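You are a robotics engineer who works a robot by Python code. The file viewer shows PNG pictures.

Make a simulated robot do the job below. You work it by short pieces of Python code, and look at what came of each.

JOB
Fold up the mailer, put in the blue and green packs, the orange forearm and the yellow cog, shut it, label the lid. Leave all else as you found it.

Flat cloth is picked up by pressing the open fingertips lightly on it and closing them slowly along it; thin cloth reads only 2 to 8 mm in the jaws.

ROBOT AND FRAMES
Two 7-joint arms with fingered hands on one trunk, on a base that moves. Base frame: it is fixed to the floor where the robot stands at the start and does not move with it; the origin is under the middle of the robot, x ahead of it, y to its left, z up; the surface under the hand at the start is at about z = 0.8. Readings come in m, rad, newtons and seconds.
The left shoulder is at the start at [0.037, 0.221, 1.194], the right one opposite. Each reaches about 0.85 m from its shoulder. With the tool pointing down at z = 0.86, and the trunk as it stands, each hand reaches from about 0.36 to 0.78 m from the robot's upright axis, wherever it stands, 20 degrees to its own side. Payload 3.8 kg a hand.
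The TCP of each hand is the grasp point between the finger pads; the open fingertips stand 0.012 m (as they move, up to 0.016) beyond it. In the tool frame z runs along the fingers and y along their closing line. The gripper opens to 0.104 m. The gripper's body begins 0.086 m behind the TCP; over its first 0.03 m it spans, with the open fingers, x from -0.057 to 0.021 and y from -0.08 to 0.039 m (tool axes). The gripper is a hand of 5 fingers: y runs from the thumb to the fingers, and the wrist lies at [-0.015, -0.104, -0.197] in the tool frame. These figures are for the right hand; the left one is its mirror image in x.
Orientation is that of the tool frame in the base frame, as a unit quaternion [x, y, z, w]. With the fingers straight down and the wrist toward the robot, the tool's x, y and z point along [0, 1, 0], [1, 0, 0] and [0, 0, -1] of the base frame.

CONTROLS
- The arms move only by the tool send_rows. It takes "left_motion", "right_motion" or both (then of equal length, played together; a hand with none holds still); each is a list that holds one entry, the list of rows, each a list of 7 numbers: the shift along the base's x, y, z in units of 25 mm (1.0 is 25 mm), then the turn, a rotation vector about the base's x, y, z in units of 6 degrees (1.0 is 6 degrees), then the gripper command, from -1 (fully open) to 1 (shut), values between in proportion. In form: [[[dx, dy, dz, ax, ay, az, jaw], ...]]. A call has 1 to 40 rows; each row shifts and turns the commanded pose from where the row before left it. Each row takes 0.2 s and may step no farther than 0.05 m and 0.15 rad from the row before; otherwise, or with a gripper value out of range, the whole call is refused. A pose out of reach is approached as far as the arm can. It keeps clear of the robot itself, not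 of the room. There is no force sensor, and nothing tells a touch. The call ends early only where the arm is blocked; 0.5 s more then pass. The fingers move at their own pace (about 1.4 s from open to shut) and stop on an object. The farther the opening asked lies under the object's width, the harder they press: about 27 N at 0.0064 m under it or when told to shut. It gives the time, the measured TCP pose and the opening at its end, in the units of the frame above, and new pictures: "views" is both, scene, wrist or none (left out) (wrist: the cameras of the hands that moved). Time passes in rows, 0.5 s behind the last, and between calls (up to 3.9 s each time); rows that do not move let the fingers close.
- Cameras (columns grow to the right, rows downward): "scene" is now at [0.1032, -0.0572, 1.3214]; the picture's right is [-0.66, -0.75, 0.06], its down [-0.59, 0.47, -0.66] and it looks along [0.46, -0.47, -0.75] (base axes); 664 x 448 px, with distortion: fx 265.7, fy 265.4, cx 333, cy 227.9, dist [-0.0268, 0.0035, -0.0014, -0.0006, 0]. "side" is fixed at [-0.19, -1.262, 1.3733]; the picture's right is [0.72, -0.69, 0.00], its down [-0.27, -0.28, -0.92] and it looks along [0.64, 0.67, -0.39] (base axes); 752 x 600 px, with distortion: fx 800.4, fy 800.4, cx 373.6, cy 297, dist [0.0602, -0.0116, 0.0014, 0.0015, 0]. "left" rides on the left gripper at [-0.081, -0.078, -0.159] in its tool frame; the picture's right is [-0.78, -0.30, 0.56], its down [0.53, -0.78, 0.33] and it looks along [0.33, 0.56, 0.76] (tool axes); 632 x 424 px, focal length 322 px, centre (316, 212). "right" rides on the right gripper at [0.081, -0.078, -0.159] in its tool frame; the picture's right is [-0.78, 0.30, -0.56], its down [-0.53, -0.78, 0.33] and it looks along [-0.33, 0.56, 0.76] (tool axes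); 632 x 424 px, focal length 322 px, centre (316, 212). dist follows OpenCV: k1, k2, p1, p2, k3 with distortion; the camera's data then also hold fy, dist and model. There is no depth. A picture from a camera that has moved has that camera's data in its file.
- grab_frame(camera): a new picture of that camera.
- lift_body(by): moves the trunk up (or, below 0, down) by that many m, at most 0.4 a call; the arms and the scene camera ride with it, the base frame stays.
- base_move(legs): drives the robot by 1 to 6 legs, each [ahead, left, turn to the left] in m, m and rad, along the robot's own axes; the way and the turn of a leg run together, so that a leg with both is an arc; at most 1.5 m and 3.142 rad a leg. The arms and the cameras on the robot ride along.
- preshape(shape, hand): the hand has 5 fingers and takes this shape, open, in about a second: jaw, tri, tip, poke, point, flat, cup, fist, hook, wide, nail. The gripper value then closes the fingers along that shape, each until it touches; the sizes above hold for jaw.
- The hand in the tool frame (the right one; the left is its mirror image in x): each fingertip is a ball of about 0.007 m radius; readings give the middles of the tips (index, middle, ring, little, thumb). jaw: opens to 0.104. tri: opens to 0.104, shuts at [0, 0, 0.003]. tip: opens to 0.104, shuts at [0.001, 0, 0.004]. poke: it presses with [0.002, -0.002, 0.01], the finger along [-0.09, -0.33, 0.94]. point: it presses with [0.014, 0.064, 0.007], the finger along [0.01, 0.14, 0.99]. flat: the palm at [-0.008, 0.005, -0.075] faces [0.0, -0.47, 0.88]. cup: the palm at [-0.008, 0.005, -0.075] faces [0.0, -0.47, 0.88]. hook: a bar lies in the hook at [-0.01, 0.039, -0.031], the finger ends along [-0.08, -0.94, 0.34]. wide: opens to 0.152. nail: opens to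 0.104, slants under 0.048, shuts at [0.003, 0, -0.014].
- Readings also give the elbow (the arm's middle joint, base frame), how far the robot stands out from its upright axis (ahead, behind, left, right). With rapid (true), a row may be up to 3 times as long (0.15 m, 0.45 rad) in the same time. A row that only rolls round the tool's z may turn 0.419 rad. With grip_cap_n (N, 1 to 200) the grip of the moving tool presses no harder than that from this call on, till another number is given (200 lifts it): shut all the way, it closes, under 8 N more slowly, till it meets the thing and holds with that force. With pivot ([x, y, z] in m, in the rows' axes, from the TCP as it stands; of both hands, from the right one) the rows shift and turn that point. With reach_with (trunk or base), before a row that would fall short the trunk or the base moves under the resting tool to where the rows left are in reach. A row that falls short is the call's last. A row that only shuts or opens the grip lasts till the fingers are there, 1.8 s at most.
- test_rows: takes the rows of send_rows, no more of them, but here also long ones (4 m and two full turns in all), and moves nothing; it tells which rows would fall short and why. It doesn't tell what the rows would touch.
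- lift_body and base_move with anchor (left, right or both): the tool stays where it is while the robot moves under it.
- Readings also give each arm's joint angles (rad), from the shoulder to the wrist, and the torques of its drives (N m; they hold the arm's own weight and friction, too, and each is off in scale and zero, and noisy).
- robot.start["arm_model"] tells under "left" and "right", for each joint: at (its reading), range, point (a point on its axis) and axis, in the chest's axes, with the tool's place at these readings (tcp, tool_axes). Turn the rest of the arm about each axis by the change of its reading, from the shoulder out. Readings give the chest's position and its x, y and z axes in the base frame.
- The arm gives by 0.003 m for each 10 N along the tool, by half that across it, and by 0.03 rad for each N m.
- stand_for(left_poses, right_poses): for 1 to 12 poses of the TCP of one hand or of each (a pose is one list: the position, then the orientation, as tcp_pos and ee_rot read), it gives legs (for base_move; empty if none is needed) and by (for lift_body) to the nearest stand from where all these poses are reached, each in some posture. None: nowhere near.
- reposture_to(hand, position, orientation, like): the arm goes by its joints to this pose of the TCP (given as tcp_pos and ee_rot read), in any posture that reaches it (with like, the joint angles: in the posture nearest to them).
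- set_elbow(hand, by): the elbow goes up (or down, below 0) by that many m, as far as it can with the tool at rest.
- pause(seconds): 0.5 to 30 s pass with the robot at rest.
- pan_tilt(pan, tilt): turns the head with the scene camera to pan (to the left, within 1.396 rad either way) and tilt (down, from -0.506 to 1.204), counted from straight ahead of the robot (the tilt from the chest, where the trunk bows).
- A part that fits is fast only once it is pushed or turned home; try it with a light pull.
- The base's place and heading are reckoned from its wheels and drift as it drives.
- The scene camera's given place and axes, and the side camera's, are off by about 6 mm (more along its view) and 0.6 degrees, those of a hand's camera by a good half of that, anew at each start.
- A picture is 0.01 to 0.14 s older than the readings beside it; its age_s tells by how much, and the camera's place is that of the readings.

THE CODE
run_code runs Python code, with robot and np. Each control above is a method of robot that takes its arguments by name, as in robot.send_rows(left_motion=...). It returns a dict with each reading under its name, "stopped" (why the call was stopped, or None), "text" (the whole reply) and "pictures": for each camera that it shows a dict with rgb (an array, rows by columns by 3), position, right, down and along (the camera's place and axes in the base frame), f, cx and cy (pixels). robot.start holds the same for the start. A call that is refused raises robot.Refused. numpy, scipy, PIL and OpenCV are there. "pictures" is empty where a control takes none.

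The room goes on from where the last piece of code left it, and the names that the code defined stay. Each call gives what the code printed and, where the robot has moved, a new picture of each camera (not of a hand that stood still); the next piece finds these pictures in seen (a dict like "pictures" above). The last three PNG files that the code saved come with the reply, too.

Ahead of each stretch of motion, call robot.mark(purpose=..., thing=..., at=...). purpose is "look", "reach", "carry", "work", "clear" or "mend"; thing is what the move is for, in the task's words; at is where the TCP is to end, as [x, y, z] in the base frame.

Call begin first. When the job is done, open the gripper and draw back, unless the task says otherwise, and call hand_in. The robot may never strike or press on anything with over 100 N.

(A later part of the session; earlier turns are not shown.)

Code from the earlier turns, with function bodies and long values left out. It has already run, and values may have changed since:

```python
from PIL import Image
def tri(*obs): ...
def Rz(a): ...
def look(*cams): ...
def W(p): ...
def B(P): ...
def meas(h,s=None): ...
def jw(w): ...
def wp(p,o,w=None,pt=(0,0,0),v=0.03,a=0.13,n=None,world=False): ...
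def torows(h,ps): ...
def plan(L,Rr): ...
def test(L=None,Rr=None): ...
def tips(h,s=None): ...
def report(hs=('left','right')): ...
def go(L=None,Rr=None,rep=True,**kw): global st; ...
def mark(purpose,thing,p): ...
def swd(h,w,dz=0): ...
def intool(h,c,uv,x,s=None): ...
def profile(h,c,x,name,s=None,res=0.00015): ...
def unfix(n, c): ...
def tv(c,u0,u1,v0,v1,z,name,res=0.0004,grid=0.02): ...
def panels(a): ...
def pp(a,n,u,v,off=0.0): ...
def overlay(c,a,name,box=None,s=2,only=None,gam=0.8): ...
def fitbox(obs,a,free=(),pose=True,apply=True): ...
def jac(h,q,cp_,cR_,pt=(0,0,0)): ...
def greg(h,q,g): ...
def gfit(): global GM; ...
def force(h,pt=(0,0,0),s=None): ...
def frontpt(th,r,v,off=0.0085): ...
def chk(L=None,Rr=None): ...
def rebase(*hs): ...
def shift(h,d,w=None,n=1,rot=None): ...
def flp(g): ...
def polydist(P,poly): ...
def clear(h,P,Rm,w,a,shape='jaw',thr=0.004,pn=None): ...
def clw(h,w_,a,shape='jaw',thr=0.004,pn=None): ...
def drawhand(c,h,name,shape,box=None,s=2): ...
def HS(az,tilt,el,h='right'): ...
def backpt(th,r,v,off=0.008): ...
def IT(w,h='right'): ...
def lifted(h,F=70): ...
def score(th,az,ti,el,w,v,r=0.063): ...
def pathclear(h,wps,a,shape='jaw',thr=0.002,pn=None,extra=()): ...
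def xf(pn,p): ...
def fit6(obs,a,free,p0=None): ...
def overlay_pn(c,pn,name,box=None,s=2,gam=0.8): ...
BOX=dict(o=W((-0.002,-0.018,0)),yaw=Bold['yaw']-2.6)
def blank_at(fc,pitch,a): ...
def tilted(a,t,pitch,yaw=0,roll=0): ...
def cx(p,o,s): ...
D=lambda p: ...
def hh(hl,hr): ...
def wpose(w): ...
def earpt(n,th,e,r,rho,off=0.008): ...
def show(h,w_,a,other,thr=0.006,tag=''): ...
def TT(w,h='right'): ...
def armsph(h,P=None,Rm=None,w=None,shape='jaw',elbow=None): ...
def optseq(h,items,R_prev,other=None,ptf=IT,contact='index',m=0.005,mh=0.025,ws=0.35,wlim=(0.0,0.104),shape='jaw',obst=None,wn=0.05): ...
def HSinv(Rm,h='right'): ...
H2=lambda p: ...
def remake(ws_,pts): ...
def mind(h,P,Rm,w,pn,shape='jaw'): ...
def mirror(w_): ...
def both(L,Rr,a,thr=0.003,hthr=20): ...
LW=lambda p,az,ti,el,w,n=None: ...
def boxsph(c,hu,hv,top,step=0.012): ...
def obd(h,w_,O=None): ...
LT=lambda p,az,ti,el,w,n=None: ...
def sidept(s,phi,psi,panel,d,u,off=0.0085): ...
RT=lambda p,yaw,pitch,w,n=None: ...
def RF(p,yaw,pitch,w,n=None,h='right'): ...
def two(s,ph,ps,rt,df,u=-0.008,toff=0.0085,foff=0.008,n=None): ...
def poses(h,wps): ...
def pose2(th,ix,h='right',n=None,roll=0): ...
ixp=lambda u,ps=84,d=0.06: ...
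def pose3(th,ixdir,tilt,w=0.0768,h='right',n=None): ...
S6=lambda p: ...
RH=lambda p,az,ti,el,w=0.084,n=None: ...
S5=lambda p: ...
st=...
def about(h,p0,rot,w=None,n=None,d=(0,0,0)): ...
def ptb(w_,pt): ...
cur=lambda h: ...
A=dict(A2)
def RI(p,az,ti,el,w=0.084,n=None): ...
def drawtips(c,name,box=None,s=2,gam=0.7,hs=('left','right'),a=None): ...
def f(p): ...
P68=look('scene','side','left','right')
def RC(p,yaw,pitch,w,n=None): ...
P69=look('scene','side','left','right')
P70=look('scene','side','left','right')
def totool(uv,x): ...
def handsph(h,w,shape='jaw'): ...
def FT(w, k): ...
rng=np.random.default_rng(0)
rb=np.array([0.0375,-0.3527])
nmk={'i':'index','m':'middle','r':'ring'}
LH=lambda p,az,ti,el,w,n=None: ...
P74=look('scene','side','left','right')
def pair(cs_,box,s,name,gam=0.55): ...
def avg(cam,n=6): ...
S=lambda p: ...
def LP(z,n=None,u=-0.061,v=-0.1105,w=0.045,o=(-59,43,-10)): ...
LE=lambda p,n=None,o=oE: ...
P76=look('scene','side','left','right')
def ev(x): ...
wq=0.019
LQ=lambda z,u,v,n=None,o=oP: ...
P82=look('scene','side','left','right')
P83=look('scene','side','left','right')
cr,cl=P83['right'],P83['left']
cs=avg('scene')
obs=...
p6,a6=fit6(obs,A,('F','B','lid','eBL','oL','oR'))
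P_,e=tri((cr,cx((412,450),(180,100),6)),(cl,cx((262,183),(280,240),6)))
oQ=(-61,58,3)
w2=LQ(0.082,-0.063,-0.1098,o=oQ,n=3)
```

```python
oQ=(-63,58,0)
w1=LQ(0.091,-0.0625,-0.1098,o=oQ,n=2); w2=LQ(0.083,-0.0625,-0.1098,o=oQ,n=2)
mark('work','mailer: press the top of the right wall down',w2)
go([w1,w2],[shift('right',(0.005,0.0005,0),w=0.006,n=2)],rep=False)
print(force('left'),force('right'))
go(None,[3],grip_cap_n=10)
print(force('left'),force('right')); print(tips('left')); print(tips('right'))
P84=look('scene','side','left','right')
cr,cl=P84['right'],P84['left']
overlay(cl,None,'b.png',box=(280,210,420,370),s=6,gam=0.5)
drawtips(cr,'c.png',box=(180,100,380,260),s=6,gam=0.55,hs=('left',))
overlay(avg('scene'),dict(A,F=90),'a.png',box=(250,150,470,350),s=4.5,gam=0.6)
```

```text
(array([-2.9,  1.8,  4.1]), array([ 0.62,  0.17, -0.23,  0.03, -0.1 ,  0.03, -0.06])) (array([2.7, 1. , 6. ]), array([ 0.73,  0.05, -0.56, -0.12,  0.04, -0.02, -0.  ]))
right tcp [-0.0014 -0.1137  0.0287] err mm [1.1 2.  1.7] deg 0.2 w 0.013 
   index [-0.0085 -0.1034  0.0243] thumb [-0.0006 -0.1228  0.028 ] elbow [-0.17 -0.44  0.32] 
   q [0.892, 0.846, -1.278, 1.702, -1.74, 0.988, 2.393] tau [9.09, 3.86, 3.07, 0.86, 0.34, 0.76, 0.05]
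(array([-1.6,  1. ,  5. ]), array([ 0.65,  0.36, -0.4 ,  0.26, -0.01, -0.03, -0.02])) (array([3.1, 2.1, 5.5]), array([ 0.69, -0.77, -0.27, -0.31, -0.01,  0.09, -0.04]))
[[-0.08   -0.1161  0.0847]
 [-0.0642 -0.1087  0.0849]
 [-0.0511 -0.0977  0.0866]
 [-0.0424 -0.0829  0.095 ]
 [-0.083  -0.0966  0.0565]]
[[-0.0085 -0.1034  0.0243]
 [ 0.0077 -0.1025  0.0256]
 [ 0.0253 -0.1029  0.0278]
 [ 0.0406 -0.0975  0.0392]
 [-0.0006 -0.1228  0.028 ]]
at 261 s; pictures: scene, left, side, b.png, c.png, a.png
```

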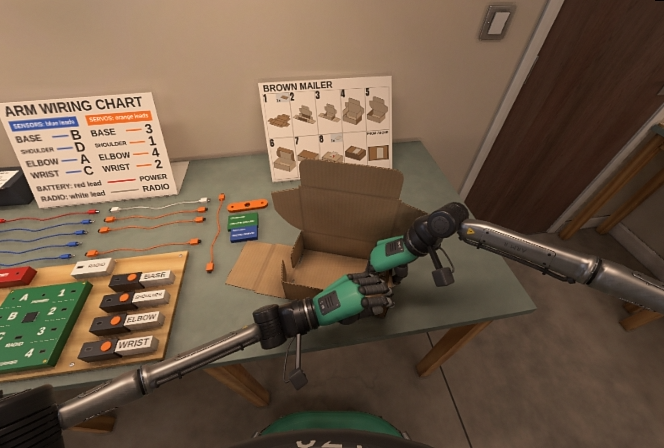

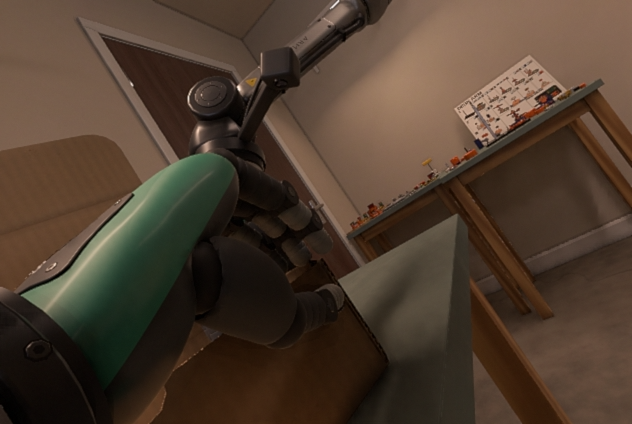

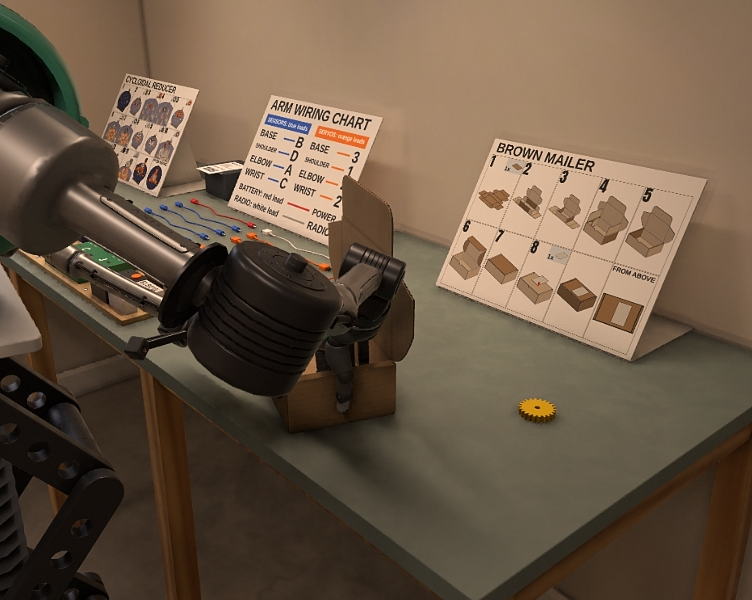

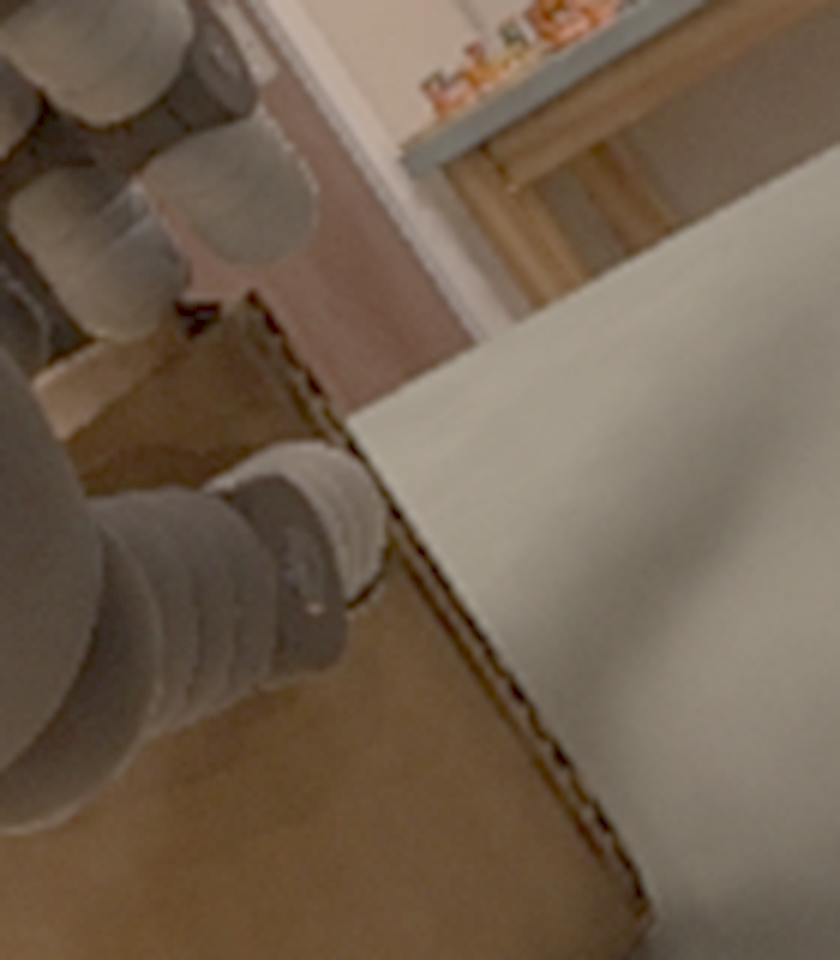

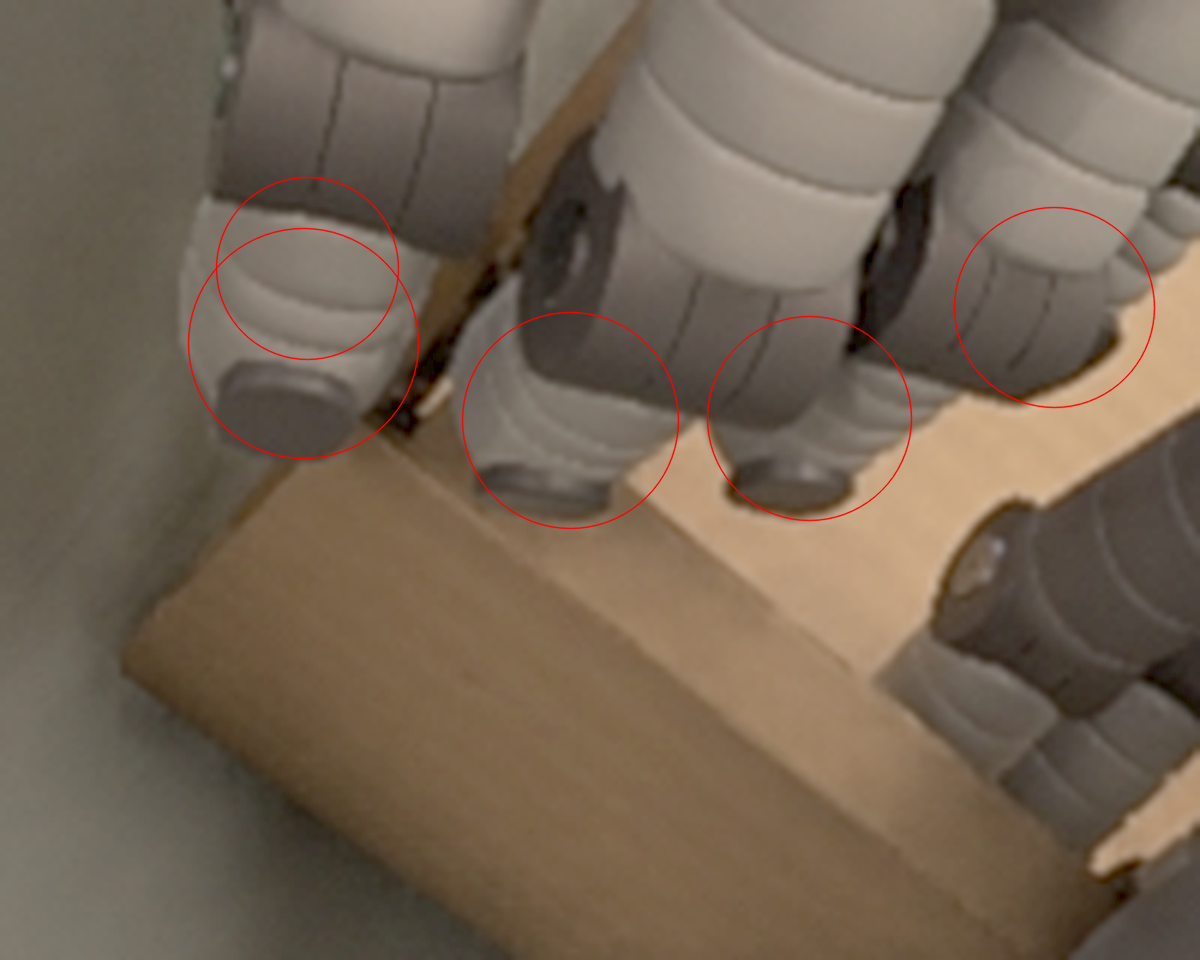

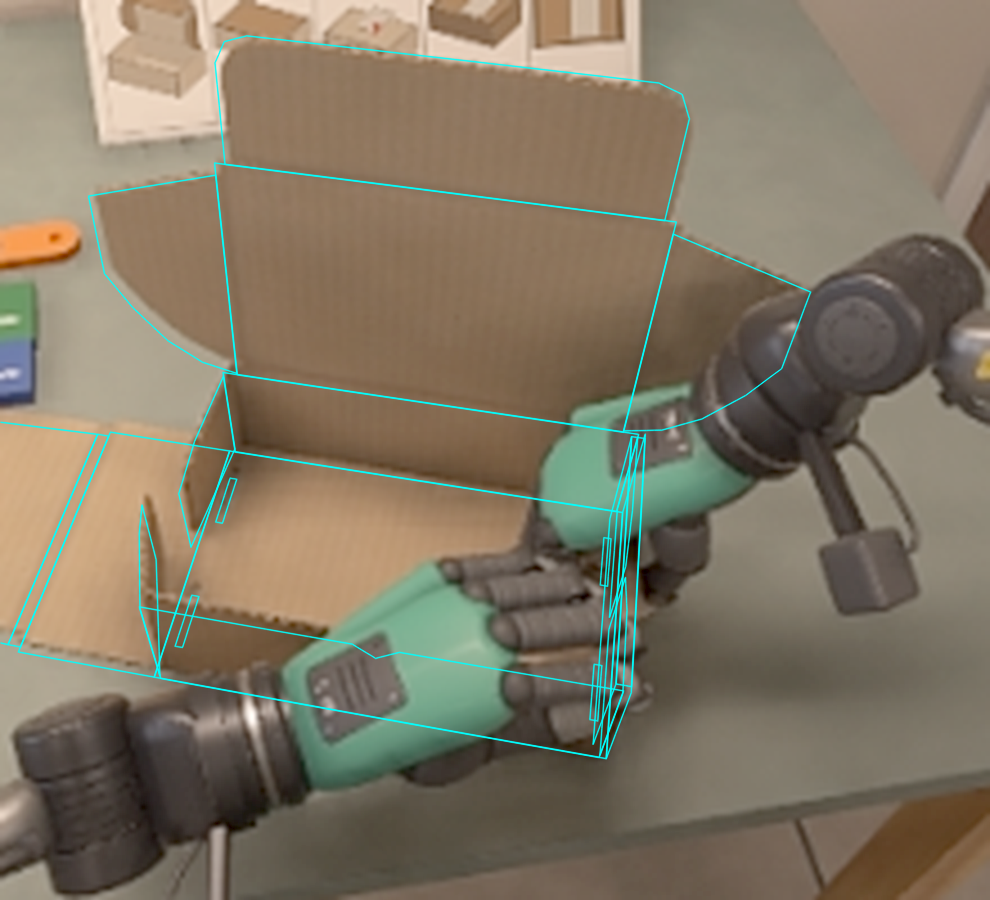

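```python
w3=LQ(0.0755,-0.0625,-0.109,o=oQ,n=3)
go([w3,1],None)
print(force('left'),force('right')); print(tips('left')); print(tips('right'))
P85=look('scene','side','left','right')
cr,cl=P85['right'],P85['left']
overlay(cl,None,'b.png',box=(280,210,420,370),s=6,gam=0.5)
drawtips(cr,'c.png',box=(180,100,380,260),s=6,gam=0.55,hs=('left',))
pair([P69['side'],P74['side'],P85['side']],(350,345,410,420),7,'a.png')
print([k for k in st.keys() if 'left' not in k and 'right' not in k])
```

```text
left tcp [-0.0792 -0.103   0.068 ] err mm [-1.  -0.4  3.9] deg 0.7 w 0.0195 
   index [-0.0793 -0.1164  0.08  ] thumb [-0.0819 -0.0965  0.0506] elbow [-0.39  0.3   0.21] 
   q [0.333, 0.567, -1.127, 1.613, -0.157, 0.515, 0.641] tau [5.36, 3.35, 2.91, 1.12, -0.08, -1.39, 0.13]
(array([-3.7,  2.3, 11.9]), array([ 0.37,  0.18, -0.38,  0.02,  0.16, -0.08,  0.16])) (array([3.7, 2.9, 4. ]), array([ 0.75, -0.44, -0.4 , -0.34,  0.04,  0.05, -0.05]))
[[-0.0793 -0.1164  0.08  ]
 [-0.0635 -0.1102  0.0833]
 [-0.0503 -0.098   0.082 ]
 [-0.0416 -0.0832  0.0903]
 [-0.0819 -0.0965  0.0506]]
[[-0.0084 -0.1039  0.0243]
 [ 0.0092 -0.1034  0.0254]
 [ 0.0254 -0.1034  0.0278]
 [ 0.0408 -0.0977  0.0386]
 [-0.0005 -0.1239  0.0281]]
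['stopped', 'text', 'time', 'robot x, y, heading', 'stands out', 'chest position', 'chest axes', 'head pan, tilt', 'pictures']
at 263 s; pictures: scene, side, b.png, c.png, a.png
```

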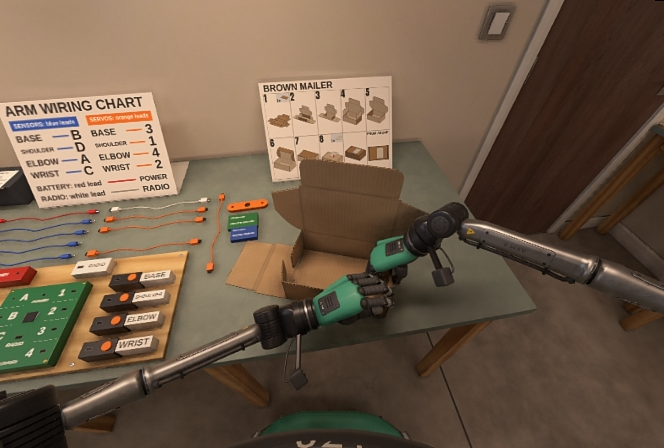

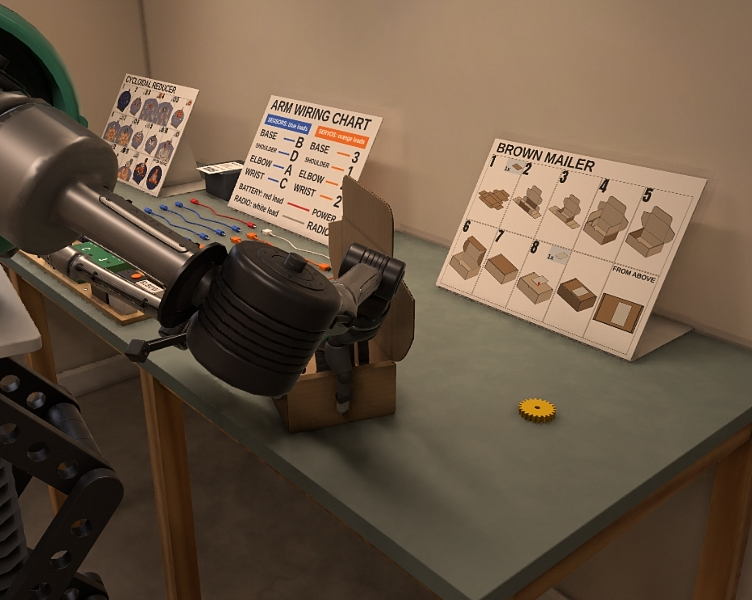

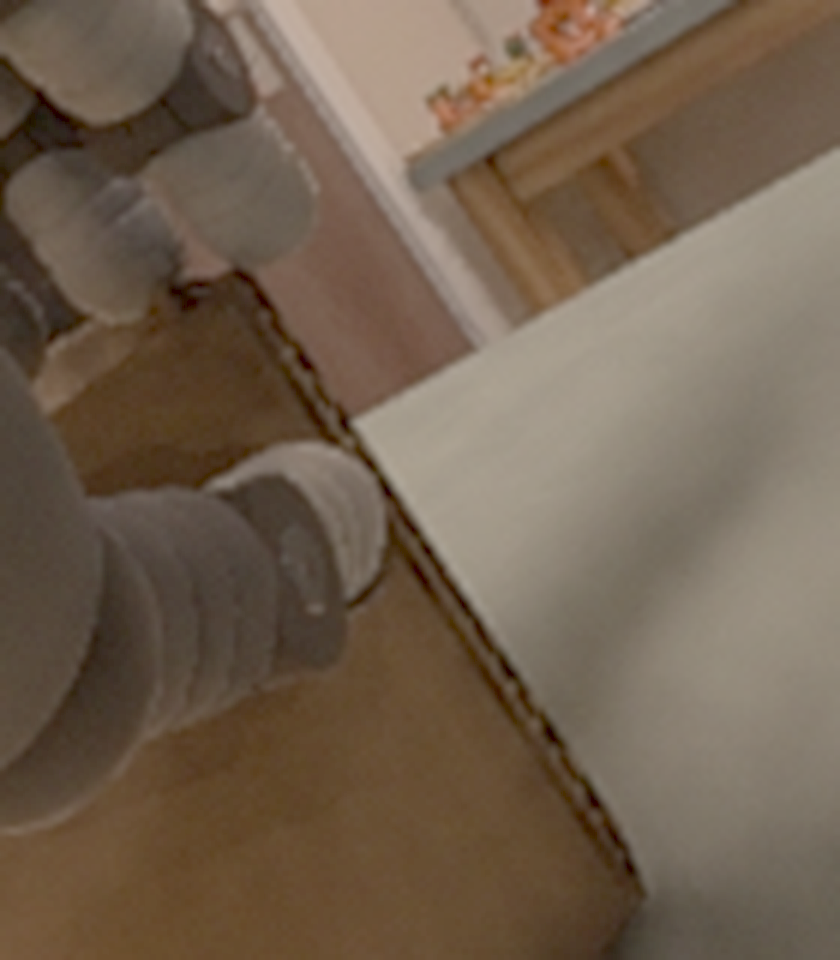

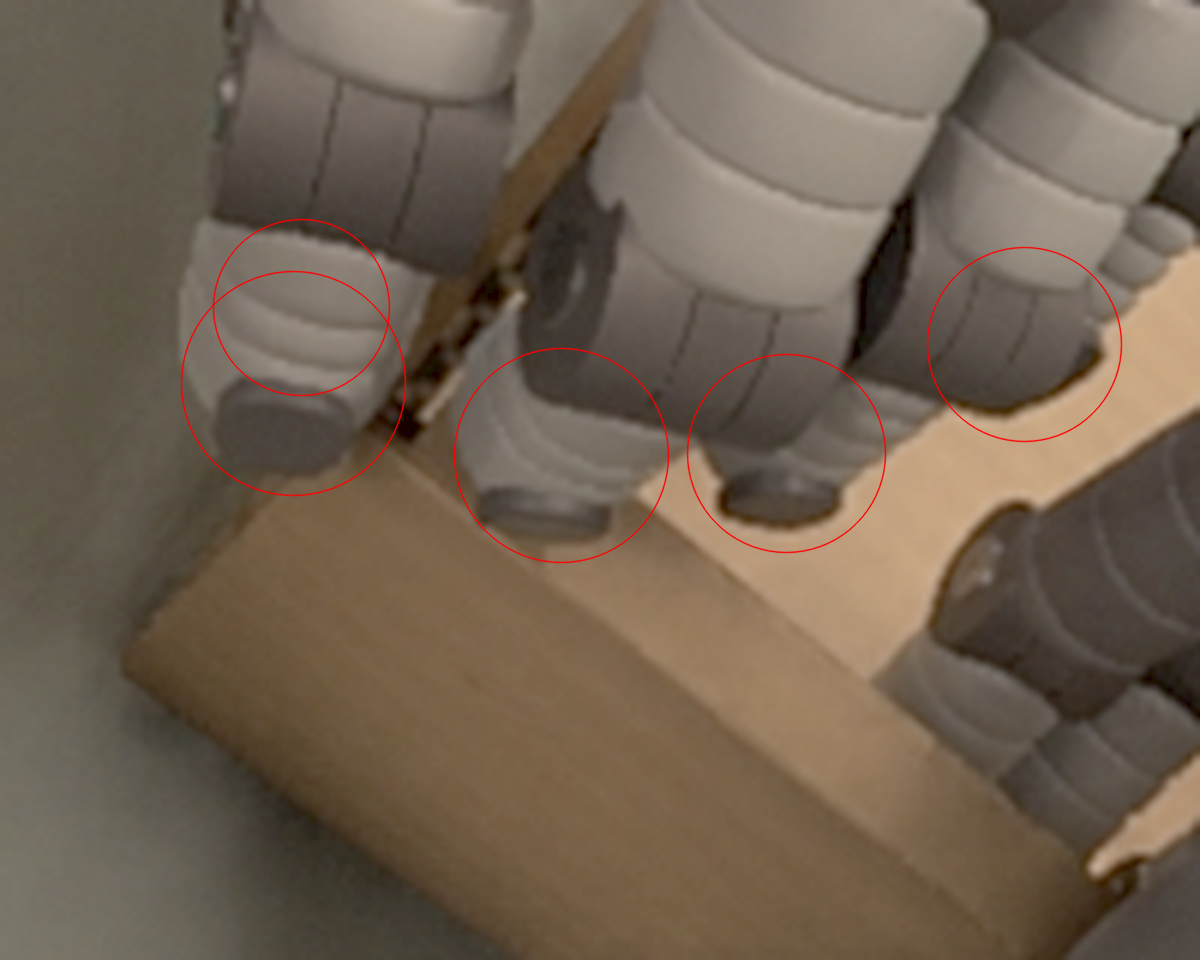

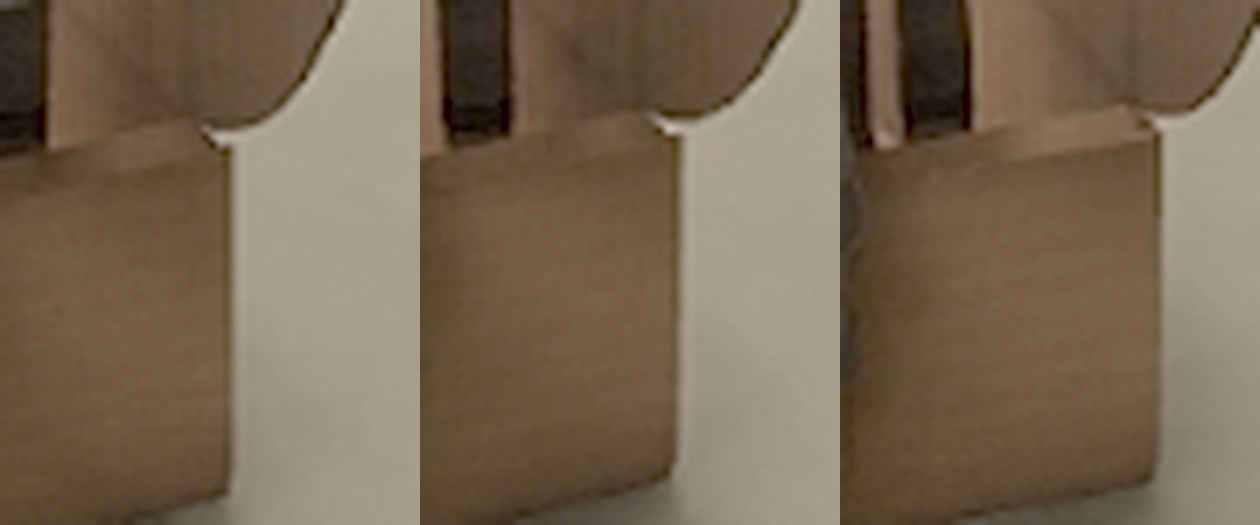

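```python
Ls=[LQ(0.072,-0.0625,-0.1085,o=oQ,n=2),1,LQ(0.081,-0.0635,-0.1085,o=oQ,n=2),LQ(0.105,-0.072,-0.098,o=oQ,n=2),1]
Rs=[4,RC((0.0,-0.1095,0.033),90,-8,0.026,n=2),2]
mark('work','mailer: check that the right tabs hold',Ls[3])
go(Ls,Rs)
print(force('left'),force('right')); print(tips('right'))
P86=look('scene','side','left','right')
cr,cl=P86['right'],P86['left']
overlay(cl,None,'b.png',box=(260,230,400,390),s=6,gam=0.5)
overlay(cr,None,'c.png',s=2,gam=0.55)
pair([P76['side'],P85['side'],P86['side']],(350,345,410,420),7,'a.png')
```

```text
left tcp [-0.0887 -0.0905  0.0935] err mm [-1.   1.1 -0.1] deg 0.6 w 0.0176 
   index [-0.0886 -0.104   0.1054] thumb [-0.0919 -0.0846  0.0781] elbow [-0.4   0.33  0.22] 
   q [0.328, 0.658, -1.121, 1.751, -0.147, 0.449, 0.67] tau [7.03, 1.54, 4.94, 6.12, 0.41, 1.06, 0.2]
right tcp [-0.0006 -0.1085  0.0335] err mm [-0.6  1.   0.5] deg 0.3 w 0.0288 
   index [-0.0067 -0.0847  0.0257] thumb [ 0.     -0.1306  0.0333] elbow [-0.17 -0.44  0.32] 
   q [0.887, 0.852, -1.269, 1.721, -1.763, 0.965, 2.477] tau [12.6, 3.75, 4.99, 1.36, 0.29, -0.47, 0.02]
(array([0.6, 0.3, 0.7]), array([ 0.24,  0.03, -0.14, -0.07, -0.02,  0.03, -0.05])) (array([-0.4, -0.5,  2.3]), array([ 1.3 ,  0.11, -0.96, -0.28,  0.07, -0.03,  0.01]))
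[[-0.0067 -0.0847  0.0257]
 [ 0.0095 -0.0859  0.0265]
 [ 0.0274 -0.0879  0.0305]
 [ 0.0421 -0.0845  0.0428]
 [ 0.     -0.1306  0.0333]]
at 265 s; pictures: scene, right, left, side, b.png, c.png, a.png
```

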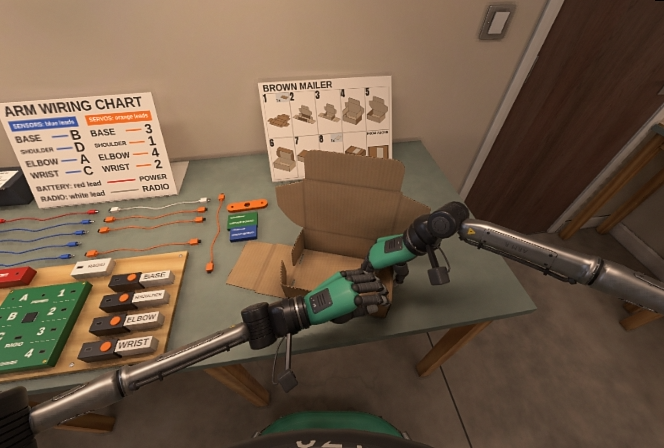

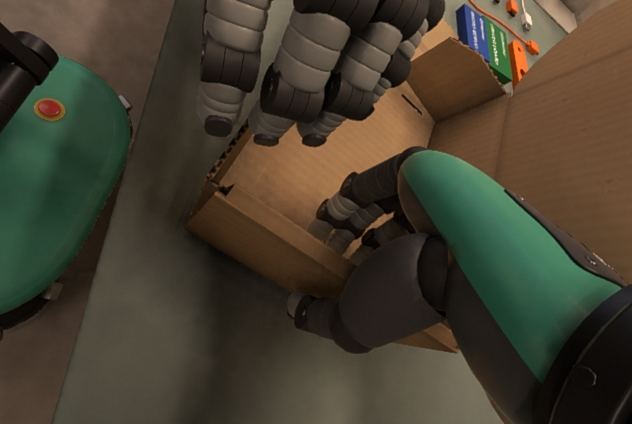

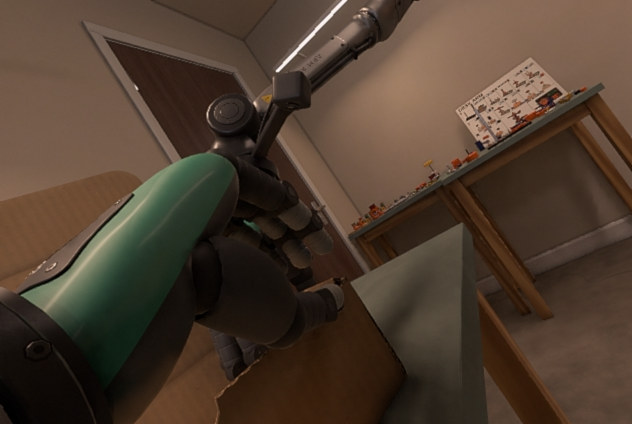

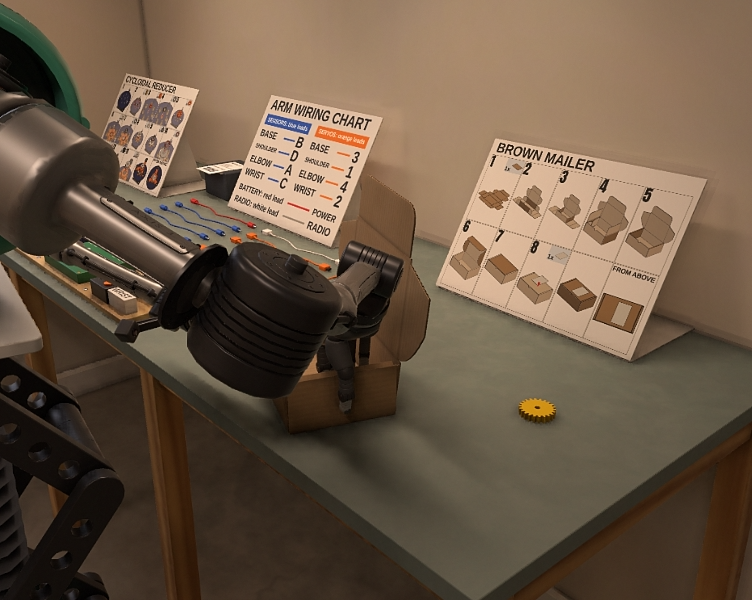

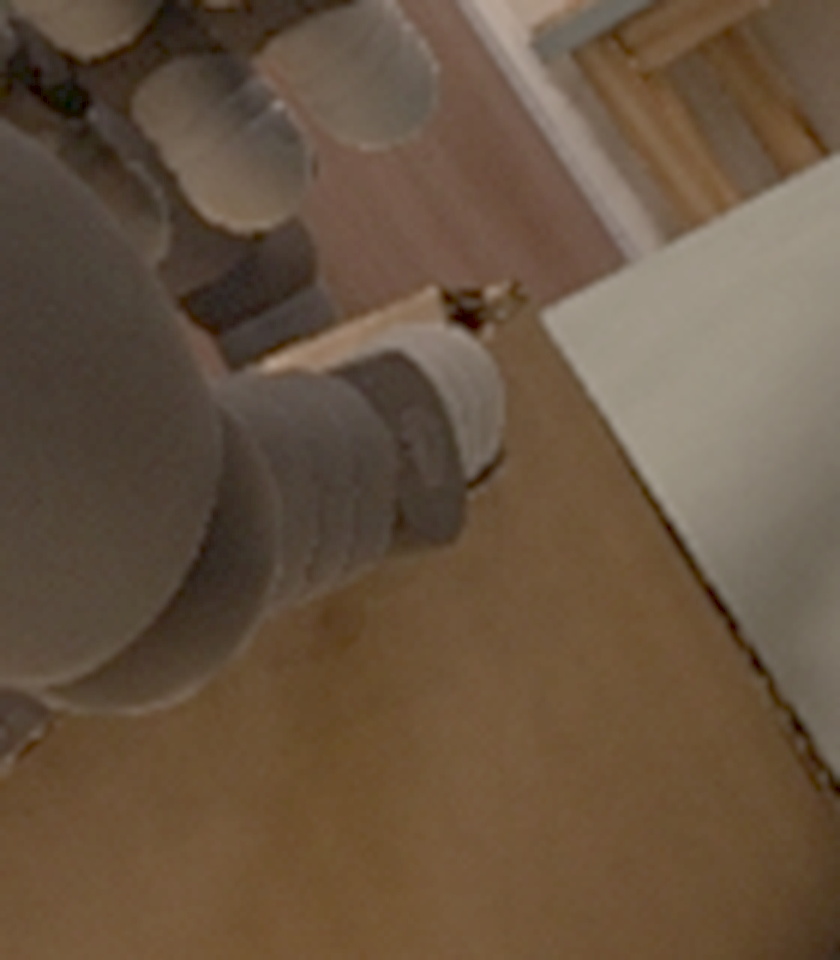

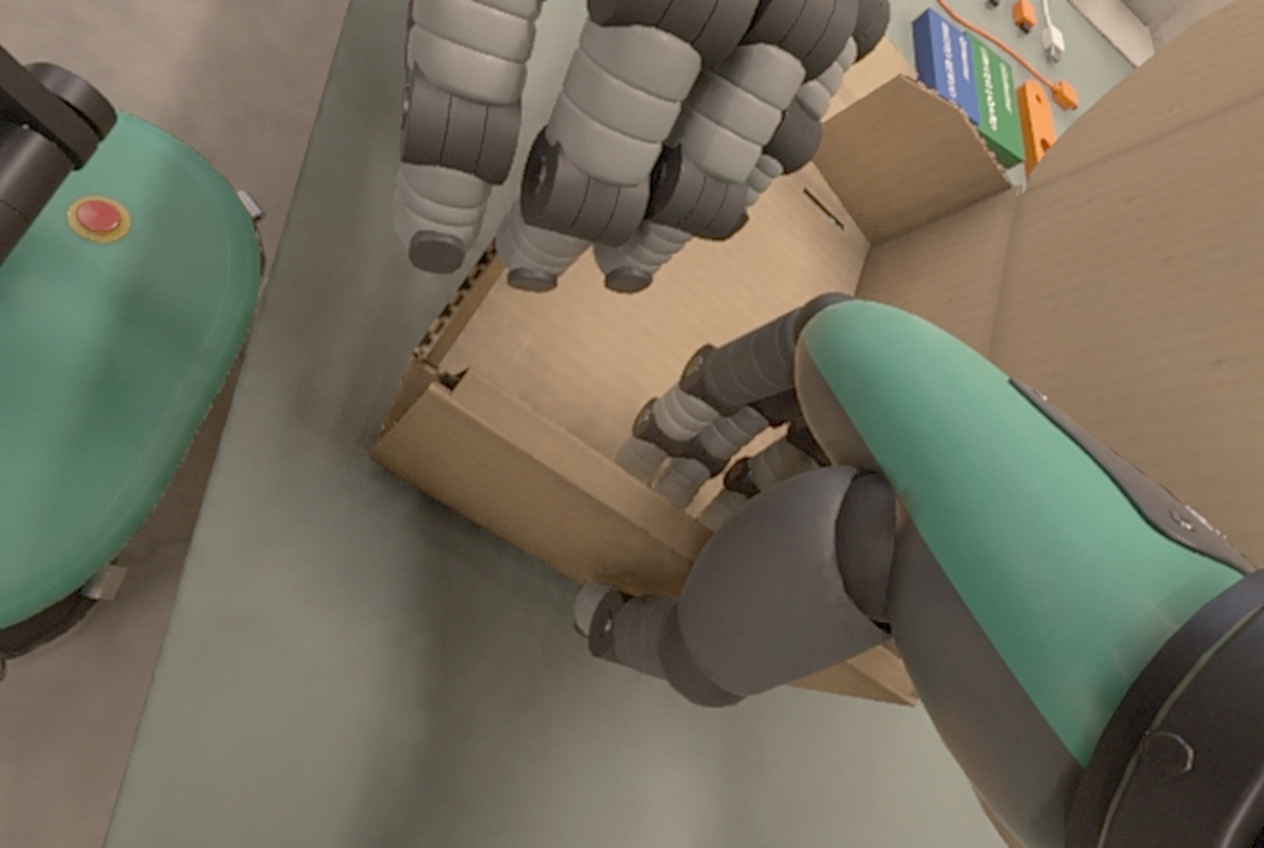

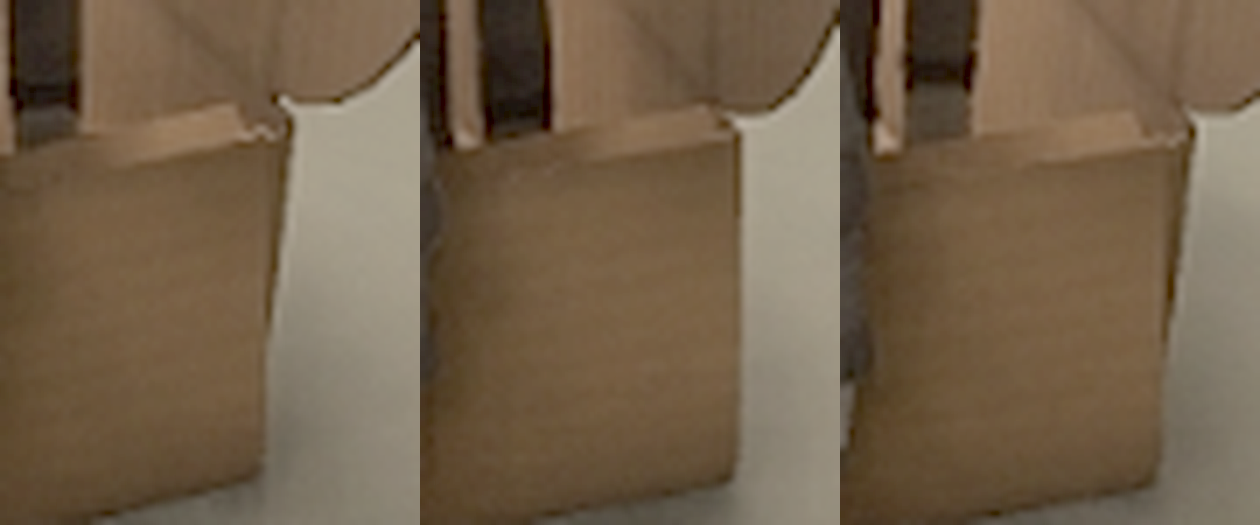

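```python
overlay(avg('scene',10),None,'a.png',box=(330,230,420,330),s=10,gam=0.55)
pair([P68['right'],P70['right'],avg('right')],(195,160,265,230),6,'b.png')
overlay(avg('right'),None,'c.png',box=(270,170,400,300),s=8,gam=0.5)
```

```text
at 265 s; pictures: a.png, b.png, c.png
```

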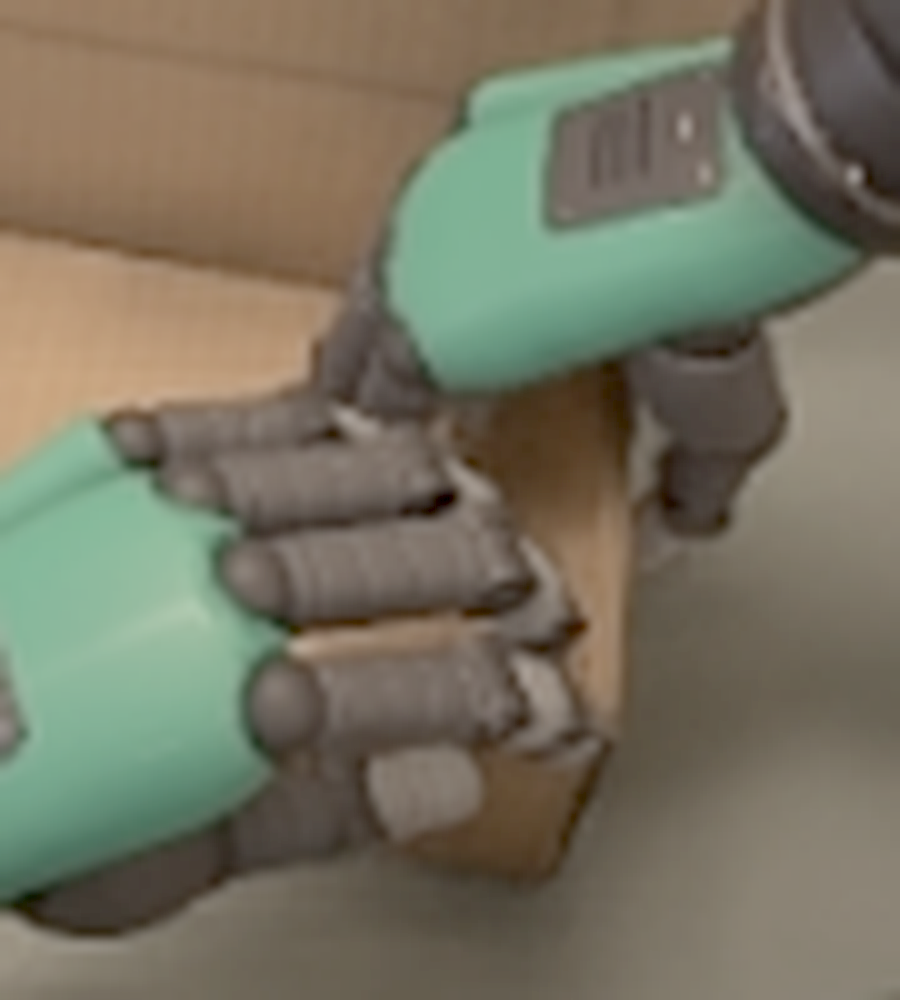

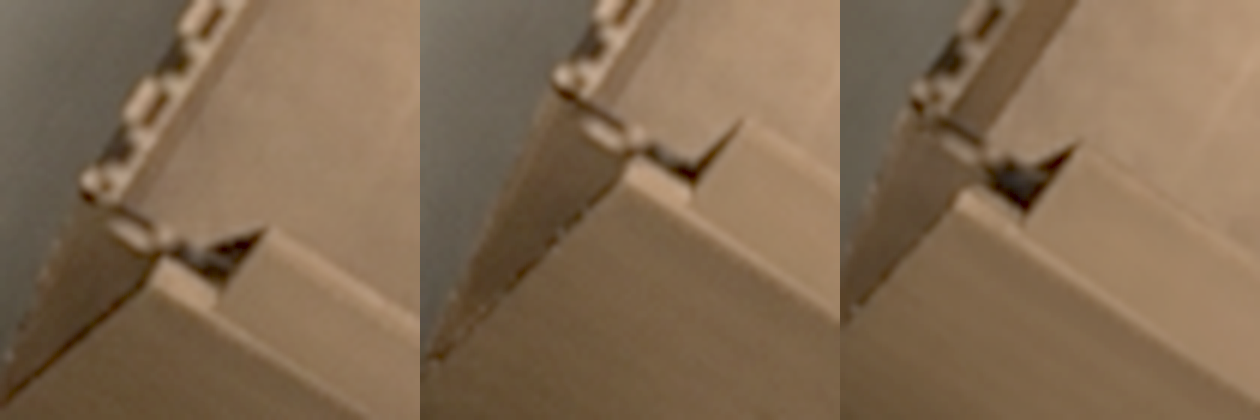

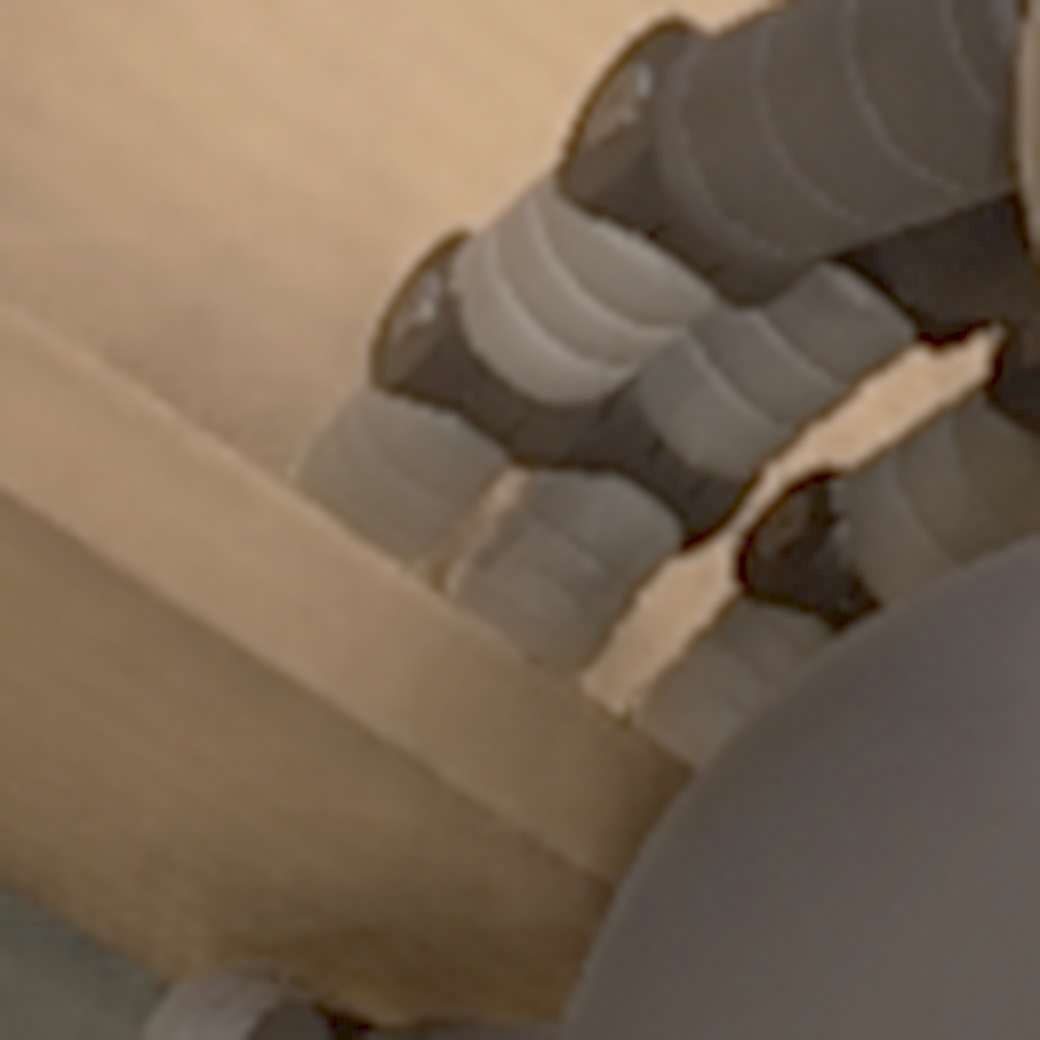

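```python
print([k for k in st.keys() if 'left' not in k and 'right' not in k])
def tile(items,s,name,gam=0.5):
    ims=[]
    for c,box in items:
        im=np.array(Image.fromarray(c['rgb']).crop(box).resize((int((box[2]-box[0])*s),int((box[3]-box[1])*s)),Image.BICUBIC)); ims.append((255*(im/255.)**gam).astype(np.uint8))
    Image.fromarray(np.hstack(ims)).save(name)
tile([(P82['left'],(295,258,340,298)),(P83['left'],(290,258,335,298))],14,'a.png')
tile([(P84['left'],(288,245,333,285)),(P85['left'],(286,243,331,283))],14,'b.png')
tile([(P74['left'],(295,230,340,270)),(P86['left'],(312,265,357,305))],14,'c.png')
```

```text
['stopped', 'text', 'time', 'robot x, y, heading', 'stands out', 'chest position', 'chest axes', 'head pan, tilt', 'pictures']
at 265 s; pictures: a.png, b.png, c.png
```

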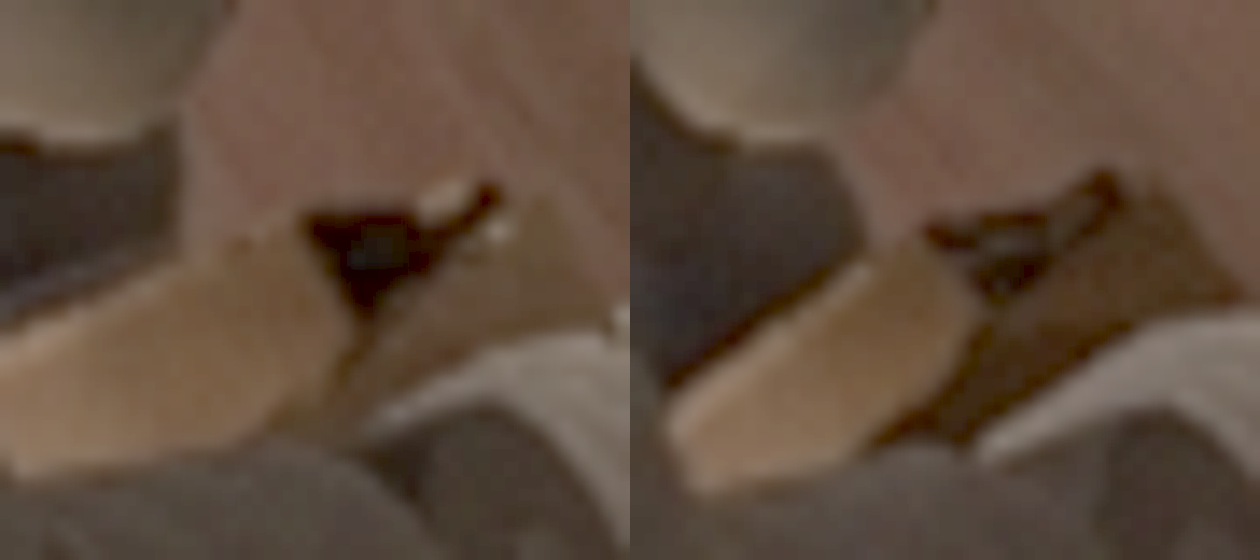

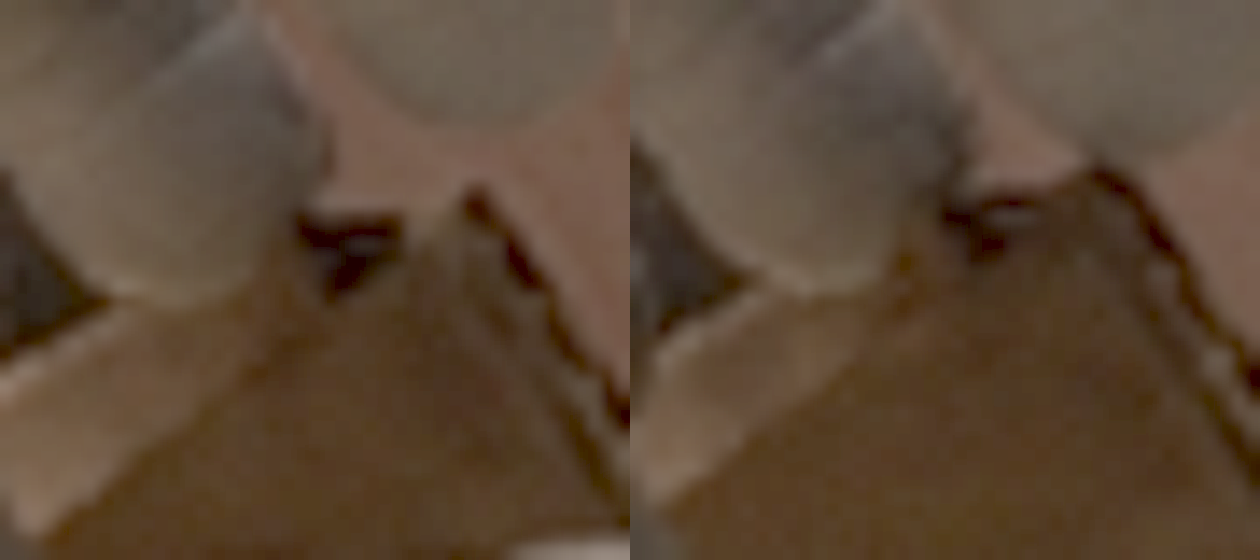

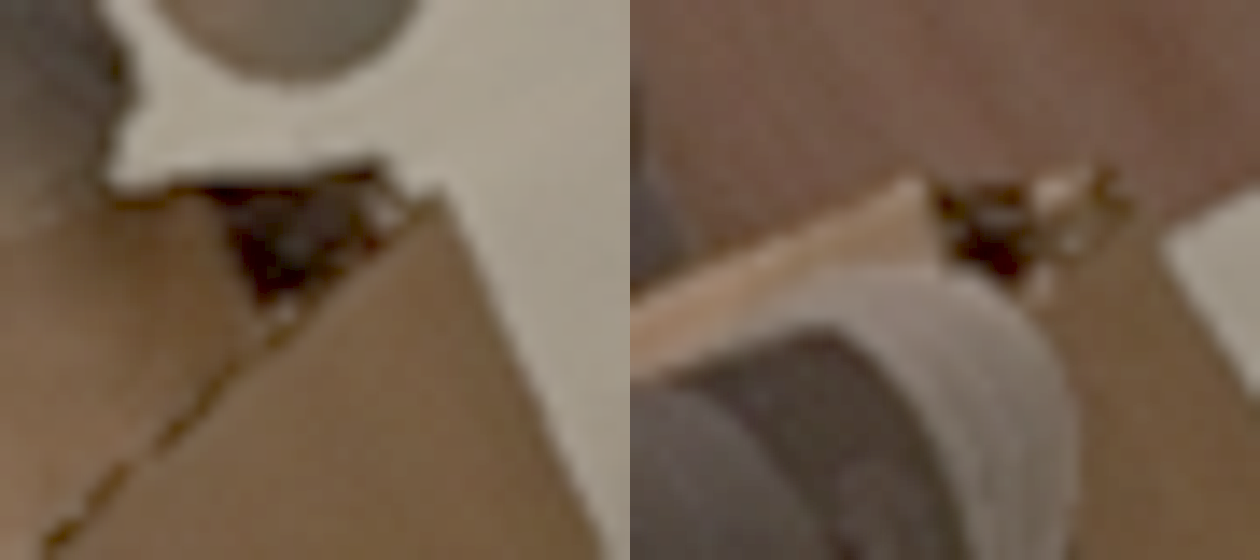

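```python
cr,cl=P86['right'],P86['left']; cs=avg('scene')
overlay(cs,None,'a.png',box=(210,130,440,340),s=5,gam=0.7)
Rp=RC((0.008,-0.1155,0.029),90,-8,0.006); Rpp=wpose(Rp)
Aa=dict(A,F=86,B=85,oR=90,iR=180); pn={k:v for k,v in panels(Aa).items() if k in('F','eFR','oR','sR','iR','eFL')}
def ev(x,k):
    yaw,pitch,roll,w,u=x; w_=wp((u,-0.1098,0.0815),(yaw,pitch,roll),w,pt=FT(w,k)); ps=wpose(w_)
    c=clear('left',*ps,Aa,thr=0.012,pn=pn); oth=min([v for (p_,n),v in c.items() if not n.startswith(nmk[k]) and not n.startswith('thumb')]+[12]); th=min([v for (p_,n),v in c.items() if n.startswith('thumb')]+[12])
    d=hh(ps,Rpp)[0]; wr=ps[0]+ps[1]@np.array([0.015,-0.104,-0.197]); r=np.linalg.norm(wr[:2]-rb)
    zt=(Rz(-BOX['yaw'])@ps[1]).T@np.array([0,0,-1.]); ang=np.degrees(np.arccos(zt@np.array([0,-0.17,0.985])))
    return min(oth*2.5+3,th*2+8,d,(r-0.21)*300,(42-ang)*0.6),oth,th,d,round(r,3),round(ang)
for k in 'im':
  for rep in range(2):
    best=None
    for it in range(500):
        x=np.array([rng.uniform(-110,0),rng.uniform(0,45),rng.uniform(-20,30),rng.uniform(0.02,0.08),rng.uniform(-0.064,-0.05)]) if it<200 else np.clip(best[1]+rng.normal(size=5)*[4,3,3,0.004,0.002],[-120,0,-25,0.016,-0.063],[10,55,35,0.1,-0.04])
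        e=ev(x,k)
        if best is None or e[0]>best[0][0]: best=(e,x)
    print(k,best[0],best[1].round(3))
```

```text
i (np.float64(15.773785530103188), 7, 12, 16, np.float64(0.263), 14) [-24.073   5.089 -13.194   0.067  -0.063]
i (15, 7, 12, 15, np.float64(0.262), 17) [-20.554   5.971 -16.18    0.053  -0.062]
m (np.float64(15.36808935066047), 6, 12, 16, np.float64(0.261), 16) [-22.298   3.656 -15.114   0.053  -0.063]
m (np.float64(15.744844856391563), 6, 12, 17, np.float64(0.262), 16) [-25.74    2.384 -13.592   0.073  -0.063]
at 265 s; pictures: a.png
```

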